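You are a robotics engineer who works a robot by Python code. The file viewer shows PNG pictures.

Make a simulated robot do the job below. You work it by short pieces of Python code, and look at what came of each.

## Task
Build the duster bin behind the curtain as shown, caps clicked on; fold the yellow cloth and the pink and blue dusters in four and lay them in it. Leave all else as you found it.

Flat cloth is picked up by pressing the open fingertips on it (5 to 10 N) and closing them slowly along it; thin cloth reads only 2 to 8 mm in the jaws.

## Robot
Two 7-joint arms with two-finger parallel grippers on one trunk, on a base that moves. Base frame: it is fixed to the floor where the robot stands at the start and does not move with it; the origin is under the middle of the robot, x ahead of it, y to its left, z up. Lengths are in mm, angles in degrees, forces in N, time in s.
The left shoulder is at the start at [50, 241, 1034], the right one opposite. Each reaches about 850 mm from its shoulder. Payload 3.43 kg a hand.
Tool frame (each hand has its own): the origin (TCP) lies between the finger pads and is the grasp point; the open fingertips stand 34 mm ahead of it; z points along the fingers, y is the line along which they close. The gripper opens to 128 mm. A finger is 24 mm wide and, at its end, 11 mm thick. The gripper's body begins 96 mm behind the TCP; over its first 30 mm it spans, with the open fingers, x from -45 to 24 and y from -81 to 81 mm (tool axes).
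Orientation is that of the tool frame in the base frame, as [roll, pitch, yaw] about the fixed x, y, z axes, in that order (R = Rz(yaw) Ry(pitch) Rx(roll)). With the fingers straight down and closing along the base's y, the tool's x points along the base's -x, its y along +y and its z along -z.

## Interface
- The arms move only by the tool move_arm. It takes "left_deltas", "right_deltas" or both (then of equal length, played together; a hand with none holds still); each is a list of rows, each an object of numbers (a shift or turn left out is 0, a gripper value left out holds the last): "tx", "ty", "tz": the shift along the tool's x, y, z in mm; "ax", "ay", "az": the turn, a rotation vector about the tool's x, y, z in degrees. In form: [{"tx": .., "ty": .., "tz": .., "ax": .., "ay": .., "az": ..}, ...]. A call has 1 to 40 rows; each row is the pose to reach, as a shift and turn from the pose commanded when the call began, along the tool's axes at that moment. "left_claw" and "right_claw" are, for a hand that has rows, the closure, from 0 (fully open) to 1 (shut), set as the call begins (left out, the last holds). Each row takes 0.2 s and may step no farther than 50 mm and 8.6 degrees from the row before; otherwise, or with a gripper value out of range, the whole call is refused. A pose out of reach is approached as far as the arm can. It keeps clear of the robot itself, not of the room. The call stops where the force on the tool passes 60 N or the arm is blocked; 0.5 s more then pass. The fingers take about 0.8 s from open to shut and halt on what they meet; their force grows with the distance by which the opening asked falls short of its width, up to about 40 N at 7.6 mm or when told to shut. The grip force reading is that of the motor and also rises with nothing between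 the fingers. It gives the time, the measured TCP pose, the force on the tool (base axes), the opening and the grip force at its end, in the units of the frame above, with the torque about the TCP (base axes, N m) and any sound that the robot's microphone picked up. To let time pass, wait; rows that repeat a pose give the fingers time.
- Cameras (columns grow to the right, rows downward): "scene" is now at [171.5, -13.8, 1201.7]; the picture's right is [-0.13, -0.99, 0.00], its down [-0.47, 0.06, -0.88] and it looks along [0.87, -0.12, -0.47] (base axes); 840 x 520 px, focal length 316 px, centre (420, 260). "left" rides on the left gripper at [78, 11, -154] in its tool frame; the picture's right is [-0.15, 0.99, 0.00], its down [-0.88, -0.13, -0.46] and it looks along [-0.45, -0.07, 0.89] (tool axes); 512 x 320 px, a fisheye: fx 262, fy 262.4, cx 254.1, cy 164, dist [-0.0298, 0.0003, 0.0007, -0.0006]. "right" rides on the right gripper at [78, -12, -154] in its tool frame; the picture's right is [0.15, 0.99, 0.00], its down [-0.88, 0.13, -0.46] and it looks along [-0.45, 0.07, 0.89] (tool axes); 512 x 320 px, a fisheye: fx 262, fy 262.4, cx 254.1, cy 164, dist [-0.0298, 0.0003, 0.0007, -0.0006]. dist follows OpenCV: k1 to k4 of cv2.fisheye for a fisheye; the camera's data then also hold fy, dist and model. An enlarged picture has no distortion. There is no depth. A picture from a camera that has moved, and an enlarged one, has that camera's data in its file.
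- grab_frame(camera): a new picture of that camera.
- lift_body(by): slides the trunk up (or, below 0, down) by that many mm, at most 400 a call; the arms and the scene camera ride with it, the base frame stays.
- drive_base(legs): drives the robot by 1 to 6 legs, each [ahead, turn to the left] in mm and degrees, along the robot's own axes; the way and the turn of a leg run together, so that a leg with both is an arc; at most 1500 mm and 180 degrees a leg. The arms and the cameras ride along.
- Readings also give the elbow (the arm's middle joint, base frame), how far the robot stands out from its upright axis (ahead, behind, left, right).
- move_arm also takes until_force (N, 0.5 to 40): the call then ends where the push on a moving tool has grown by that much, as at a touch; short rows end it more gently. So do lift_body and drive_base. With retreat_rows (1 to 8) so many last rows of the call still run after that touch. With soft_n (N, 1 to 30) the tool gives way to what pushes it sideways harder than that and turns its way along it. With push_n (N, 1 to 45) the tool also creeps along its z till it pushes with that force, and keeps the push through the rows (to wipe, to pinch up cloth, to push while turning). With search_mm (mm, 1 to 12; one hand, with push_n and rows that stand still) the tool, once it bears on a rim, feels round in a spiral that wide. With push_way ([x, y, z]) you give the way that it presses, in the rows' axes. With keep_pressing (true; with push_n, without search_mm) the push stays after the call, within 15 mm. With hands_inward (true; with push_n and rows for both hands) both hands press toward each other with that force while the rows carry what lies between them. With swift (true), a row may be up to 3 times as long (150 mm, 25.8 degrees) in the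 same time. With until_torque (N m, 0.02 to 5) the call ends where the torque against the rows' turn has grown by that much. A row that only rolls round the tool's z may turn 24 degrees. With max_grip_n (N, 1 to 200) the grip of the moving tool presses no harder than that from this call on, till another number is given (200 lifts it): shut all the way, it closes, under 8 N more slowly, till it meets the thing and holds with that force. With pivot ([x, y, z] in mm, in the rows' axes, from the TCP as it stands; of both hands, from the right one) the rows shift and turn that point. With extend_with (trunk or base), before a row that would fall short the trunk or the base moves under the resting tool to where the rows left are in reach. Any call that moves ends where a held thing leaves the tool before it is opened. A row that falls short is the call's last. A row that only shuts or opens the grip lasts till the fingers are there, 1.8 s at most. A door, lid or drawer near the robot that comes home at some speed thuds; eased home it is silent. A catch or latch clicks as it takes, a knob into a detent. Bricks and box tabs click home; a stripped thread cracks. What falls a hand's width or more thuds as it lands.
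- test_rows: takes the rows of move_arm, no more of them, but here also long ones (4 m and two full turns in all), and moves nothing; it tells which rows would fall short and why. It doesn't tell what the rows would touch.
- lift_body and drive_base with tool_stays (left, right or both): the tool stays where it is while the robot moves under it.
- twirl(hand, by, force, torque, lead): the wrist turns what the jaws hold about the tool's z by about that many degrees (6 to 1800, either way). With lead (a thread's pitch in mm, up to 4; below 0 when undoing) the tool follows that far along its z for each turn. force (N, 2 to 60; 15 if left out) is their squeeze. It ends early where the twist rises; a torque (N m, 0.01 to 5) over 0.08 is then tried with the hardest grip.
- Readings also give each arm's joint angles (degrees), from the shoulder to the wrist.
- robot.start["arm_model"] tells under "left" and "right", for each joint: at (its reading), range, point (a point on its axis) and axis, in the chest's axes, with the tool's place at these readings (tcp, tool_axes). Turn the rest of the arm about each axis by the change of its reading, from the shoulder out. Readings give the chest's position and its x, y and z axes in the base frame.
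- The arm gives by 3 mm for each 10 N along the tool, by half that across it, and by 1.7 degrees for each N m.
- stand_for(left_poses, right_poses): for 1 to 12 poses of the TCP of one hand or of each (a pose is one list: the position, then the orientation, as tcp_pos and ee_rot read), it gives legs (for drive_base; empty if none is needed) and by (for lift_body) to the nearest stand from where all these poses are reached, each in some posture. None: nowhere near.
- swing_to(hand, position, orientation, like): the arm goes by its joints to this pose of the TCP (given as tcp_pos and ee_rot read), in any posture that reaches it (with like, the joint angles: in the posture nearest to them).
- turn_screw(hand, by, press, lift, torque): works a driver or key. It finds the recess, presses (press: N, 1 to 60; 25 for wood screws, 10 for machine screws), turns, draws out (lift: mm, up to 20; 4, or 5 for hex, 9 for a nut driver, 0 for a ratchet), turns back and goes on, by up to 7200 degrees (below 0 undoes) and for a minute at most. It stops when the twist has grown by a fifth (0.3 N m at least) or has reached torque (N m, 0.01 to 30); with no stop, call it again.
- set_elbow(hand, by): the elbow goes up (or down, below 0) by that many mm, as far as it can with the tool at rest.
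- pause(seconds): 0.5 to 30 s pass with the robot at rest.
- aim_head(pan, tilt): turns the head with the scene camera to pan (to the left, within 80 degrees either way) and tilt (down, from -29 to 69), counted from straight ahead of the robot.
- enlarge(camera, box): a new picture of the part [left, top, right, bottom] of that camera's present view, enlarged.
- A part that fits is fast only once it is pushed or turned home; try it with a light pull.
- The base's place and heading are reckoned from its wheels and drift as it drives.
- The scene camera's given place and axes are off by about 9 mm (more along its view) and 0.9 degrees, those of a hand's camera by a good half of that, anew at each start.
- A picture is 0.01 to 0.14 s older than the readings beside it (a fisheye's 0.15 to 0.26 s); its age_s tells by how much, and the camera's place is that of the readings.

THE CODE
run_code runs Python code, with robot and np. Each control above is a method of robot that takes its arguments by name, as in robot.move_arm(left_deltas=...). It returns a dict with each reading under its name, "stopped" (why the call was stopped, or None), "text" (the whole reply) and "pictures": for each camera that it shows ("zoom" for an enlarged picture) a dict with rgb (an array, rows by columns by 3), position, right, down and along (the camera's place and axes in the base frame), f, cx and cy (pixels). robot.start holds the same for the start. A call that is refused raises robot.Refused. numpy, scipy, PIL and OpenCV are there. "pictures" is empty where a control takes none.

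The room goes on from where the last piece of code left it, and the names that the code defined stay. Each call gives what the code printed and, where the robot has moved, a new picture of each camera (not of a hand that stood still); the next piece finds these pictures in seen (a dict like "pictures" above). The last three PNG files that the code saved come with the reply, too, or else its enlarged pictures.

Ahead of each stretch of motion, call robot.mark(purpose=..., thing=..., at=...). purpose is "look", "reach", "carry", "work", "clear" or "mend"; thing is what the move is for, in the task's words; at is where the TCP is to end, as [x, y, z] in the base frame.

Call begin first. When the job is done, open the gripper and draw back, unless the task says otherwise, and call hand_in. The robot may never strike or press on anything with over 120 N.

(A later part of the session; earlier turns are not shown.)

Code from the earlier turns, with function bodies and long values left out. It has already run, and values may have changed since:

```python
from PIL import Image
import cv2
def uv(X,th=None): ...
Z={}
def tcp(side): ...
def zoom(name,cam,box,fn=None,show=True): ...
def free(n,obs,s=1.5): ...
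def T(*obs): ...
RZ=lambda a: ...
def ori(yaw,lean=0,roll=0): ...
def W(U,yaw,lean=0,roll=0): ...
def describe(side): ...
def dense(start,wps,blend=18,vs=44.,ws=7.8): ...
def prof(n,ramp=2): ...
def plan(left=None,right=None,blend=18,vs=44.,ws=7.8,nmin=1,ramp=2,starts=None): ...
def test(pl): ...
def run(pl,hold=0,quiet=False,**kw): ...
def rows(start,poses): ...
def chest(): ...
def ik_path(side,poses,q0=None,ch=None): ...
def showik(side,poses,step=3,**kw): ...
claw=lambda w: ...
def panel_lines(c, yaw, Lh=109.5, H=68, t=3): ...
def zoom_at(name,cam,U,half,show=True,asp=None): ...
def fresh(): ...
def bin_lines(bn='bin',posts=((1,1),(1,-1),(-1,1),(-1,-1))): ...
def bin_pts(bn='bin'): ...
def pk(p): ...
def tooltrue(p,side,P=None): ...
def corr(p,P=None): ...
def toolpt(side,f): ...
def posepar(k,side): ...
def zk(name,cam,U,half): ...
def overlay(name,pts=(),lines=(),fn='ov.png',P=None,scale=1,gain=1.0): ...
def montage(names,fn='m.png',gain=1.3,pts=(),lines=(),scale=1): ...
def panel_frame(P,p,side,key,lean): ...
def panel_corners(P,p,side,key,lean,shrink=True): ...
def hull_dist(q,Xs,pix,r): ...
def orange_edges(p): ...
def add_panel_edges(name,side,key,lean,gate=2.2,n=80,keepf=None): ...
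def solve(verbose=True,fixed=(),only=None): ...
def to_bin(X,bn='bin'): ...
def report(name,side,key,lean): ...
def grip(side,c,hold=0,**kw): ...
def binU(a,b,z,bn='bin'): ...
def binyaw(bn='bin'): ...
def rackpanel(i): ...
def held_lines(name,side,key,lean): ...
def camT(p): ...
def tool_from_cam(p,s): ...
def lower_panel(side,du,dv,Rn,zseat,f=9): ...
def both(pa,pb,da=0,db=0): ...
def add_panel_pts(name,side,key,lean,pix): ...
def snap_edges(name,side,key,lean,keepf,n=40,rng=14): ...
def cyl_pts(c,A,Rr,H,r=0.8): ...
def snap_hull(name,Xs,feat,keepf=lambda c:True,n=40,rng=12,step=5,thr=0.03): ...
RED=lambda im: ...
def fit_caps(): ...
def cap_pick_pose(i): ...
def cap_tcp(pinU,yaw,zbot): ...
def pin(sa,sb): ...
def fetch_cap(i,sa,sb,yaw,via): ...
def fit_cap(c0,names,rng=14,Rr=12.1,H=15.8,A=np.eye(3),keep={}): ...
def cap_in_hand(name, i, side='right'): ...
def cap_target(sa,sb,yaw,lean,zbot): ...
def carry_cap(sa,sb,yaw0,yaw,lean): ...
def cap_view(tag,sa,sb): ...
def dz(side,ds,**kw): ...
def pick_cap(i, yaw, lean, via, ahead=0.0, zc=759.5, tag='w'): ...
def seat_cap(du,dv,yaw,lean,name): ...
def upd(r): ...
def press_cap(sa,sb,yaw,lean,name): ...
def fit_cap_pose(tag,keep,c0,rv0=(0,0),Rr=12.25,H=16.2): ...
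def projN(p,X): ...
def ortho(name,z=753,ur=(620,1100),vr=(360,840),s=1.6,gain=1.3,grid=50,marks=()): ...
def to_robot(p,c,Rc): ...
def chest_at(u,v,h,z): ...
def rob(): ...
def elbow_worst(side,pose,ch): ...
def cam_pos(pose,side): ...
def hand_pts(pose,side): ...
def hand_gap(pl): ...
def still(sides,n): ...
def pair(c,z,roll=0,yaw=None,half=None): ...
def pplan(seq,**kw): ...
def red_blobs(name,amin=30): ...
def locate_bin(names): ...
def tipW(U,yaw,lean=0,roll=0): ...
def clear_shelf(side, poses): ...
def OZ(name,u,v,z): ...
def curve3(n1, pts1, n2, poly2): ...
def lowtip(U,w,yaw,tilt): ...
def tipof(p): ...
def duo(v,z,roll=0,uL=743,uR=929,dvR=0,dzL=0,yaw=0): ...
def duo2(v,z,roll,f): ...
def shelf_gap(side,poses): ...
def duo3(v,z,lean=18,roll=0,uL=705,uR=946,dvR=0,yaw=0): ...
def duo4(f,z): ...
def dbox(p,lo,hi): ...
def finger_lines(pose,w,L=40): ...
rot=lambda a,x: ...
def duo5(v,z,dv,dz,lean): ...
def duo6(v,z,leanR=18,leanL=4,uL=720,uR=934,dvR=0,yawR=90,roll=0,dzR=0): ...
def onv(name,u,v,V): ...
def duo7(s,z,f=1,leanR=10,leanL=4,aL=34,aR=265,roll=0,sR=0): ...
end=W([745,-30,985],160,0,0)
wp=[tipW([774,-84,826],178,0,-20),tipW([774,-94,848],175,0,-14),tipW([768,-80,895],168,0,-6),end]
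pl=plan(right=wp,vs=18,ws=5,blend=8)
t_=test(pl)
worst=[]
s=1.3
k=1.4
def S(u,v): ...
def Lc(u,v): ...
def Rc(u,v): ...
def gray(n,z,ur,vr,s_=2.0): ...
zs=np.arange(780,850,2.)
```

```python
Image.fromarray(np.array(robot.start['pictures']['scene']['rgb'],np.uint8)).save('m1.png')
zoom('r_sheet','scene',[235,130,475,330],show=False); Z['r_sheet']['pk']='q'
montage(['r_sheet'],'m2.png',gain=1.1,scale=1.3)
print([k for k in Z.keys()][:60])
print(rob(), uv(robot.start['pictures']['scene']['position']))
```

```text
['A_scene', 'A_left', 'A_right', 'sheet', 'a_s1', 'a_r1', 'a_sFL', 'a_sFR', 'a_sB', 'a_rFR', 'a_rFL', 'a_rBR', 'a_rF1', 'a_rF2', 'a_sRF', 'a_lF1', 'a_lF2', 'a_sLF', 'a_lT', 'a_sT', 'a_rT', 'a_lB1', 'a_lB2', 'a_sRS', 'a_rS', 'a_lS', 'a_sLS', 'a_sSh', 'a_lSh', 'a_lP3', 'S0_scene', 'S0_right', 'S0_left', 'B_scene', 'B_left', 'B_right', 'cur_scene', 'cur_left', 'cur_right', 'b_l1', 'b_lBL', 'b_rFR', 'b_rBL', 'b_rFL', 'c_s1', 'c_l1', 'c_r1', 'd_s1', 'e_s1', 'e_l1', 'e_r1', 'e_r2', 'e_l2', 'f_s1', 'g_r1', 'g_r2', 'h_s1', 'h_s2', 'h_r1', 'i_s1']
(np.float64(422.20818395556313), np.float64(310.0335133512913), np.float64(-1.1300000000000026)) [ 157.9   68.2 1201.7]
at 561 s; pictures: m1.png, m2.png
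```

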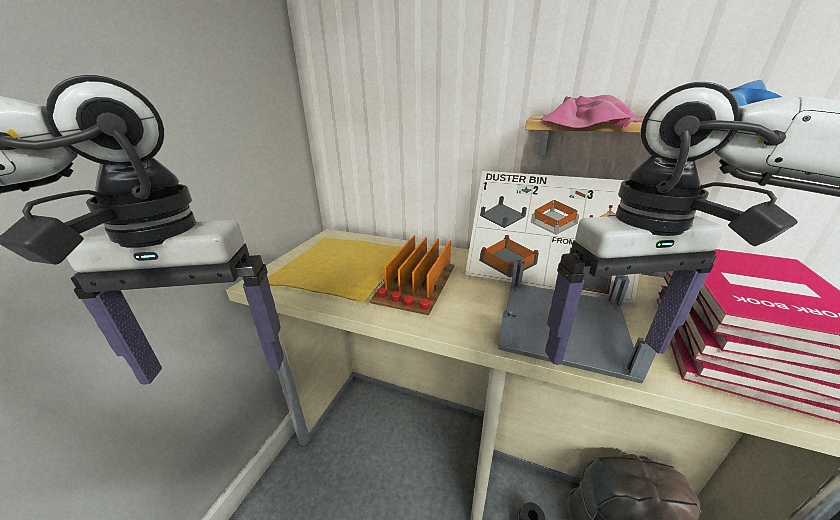

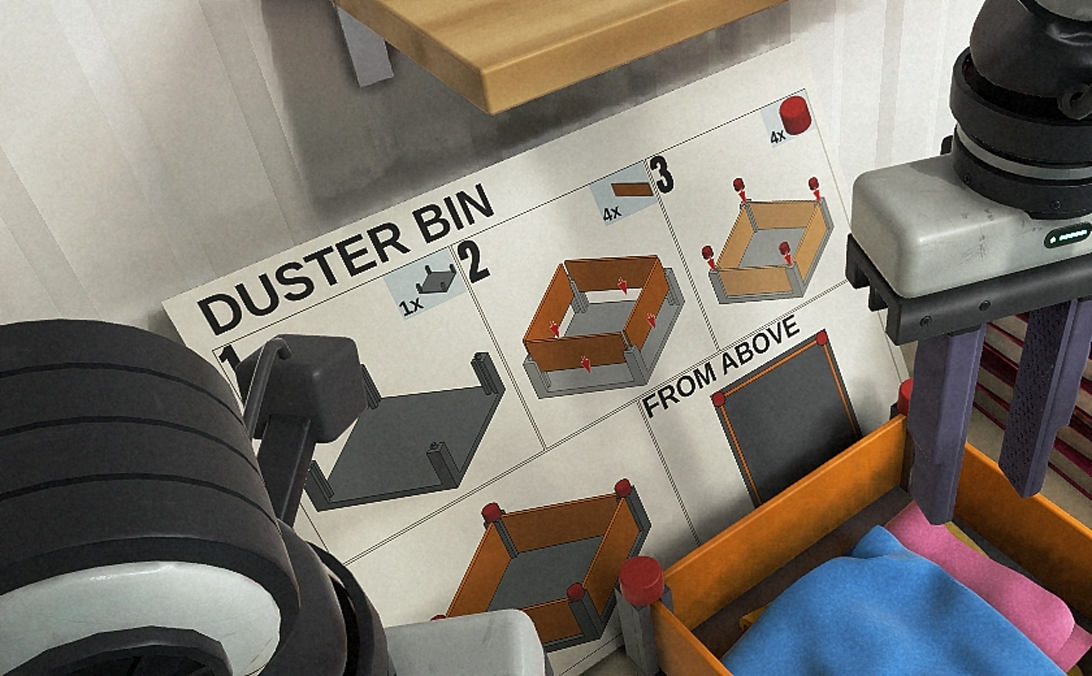

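```python
eL=W([700,300,1030],-25,10,0); eR=W([700,-45,1060],140,0,0)
pl=plan(left=[eL],right=[eR],vs=22,ws=5)
t_=test(pl); g=hand_gap(pl); ew=[elbow_worst('left',p,chest())[1] for p in pl['left']]; sg=shelf_gap('right',pl['right']); print(g,ew,sg)
assert 'every row is in reach' in t_['text'] and min(g)>60 and max(ew)<760
robot.mark(purpose='clear',thing='duster bin',at=eR[0].round().tolist())
r=run(pl,hold=3,left_claw=0,right_claw=0)
fresh()
zk('s_s','scene',[771,-35,815],115); zk('s_r','right',[771,-35,810],95)
montage(['s_s'],'m1.png',gain=1.2,scale=1.3)
montage(['s_r'],'m2.png',gain=1.2,scale=1.6)
Image.fromarray(np.hstack([ortho(n,z=812,ur=(640,900),vr=(-170,100),s=2.0,gain=1.2) for n in('q_s','s_s','s_r')])).save('m3.png')
```

```text
7 rows: every row is in reach
[149, 158, 170, 183, 195, 199, 201] [576, 579, 584, 589, 594, 597, 599] (98, array([ 500., -238., 1181.]))
t 563.5 n 10 stopped: None ['left_mean force: [0.23, 0.52, -2.24]', 'right_mean force: [1.57, -0.89, 0.81]', "left joints allow a turn about the tool's z of: [260.0, -130.0]", "right joints allow a turn about the tool's z of: [260.0, -80.0]", 'stops so far: 1']
   left uv=[ 699.7  300.  1030. ] yaw=-25.2 lean=9.9 roll=-0.0 F=[ 0.1  0.5 -1.9] M=[-0.13, -0.15, 0.05] w=128.0 g=0.1 elbow=[ 679.3  573.6 1419. ] q=[140.2, 8.0, -111.2, 126.4, -61.6, 53.6, 78.6]
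   right uv=[ 699.5  -45.  1059.4] yaw=140.2 lean=0.2 roll=-0.1 F=[ 1.9 -0.1  0.9] M=[-0.08, 0.33, -0.13] w=127.7 g=0.1 elbow=[ 499.3 -238.7 1181. ] q=[58.2, 85.2, -31.5, 132.2, -73.0, 111.3, -92.3]
at 564 s; pictures: scene, right, left, m1.png, m2.png, m3.png
```

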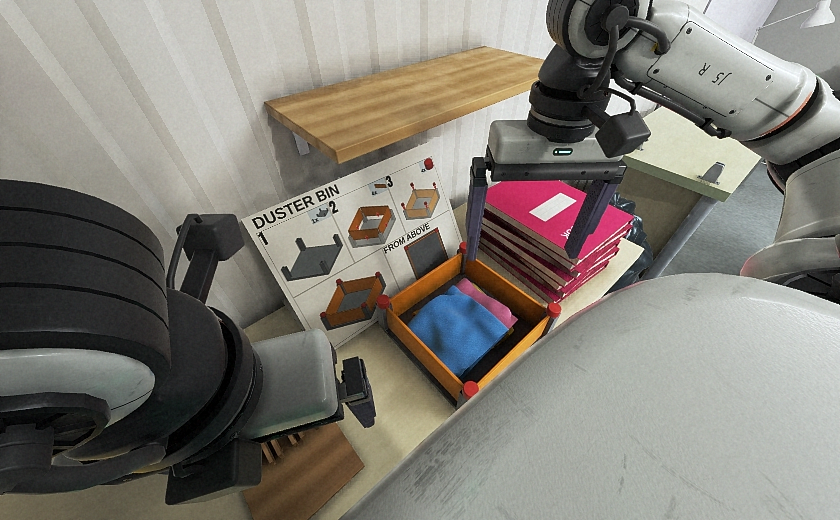

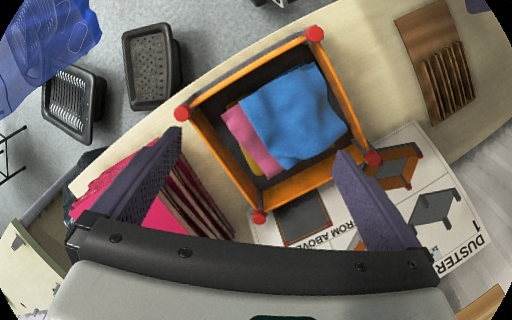

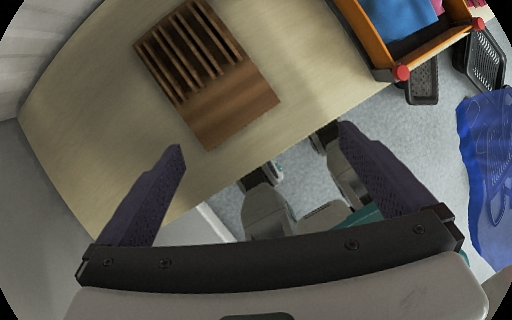

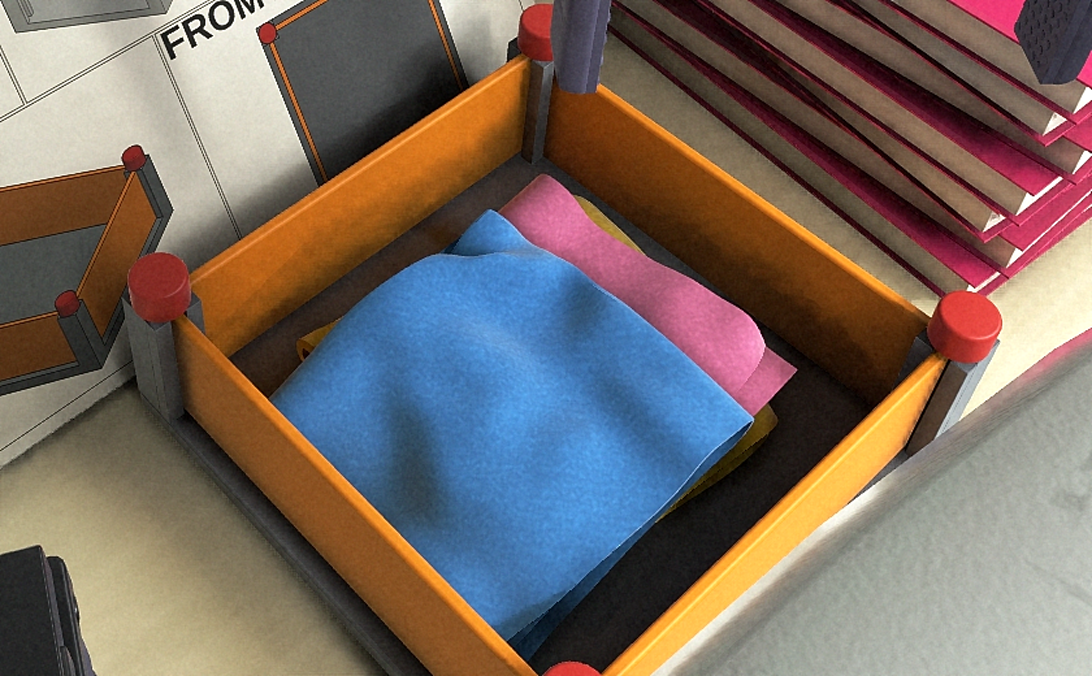

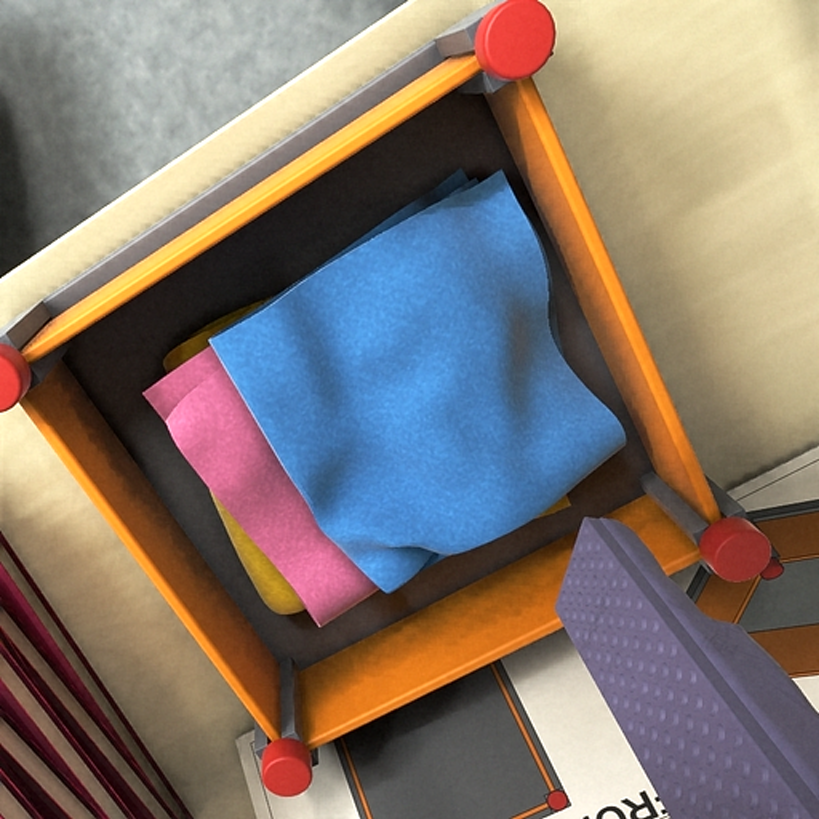

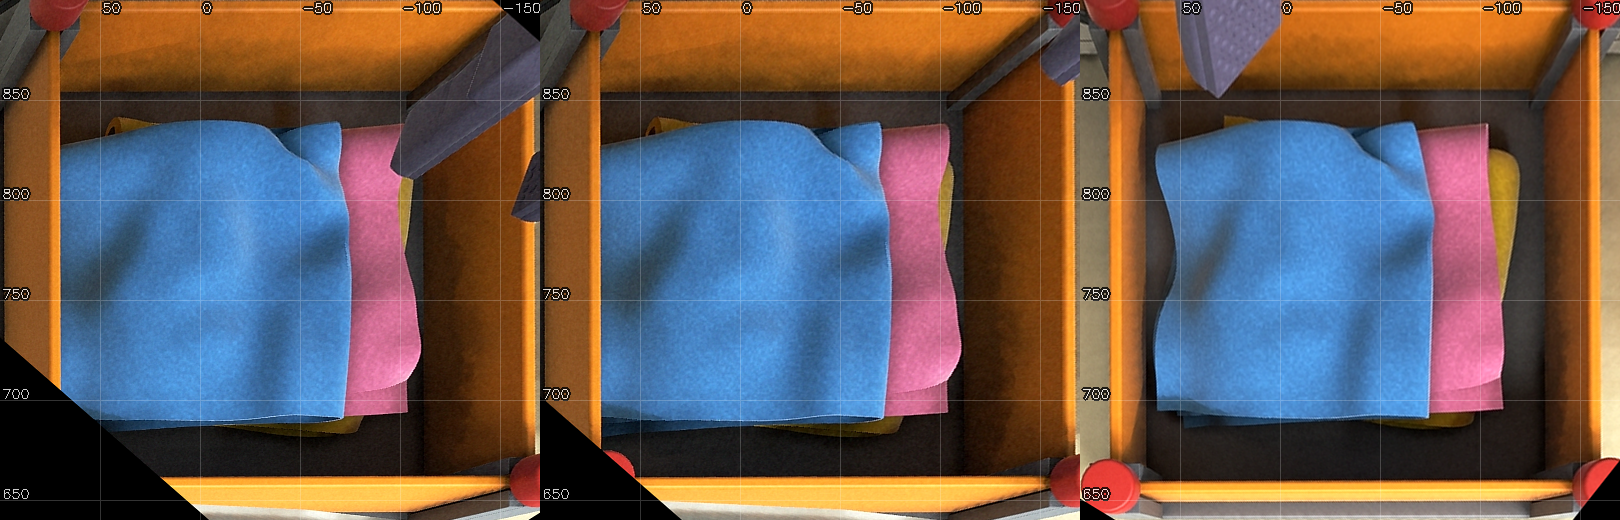

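Request:
hand_in()

```text
Handed in.
```

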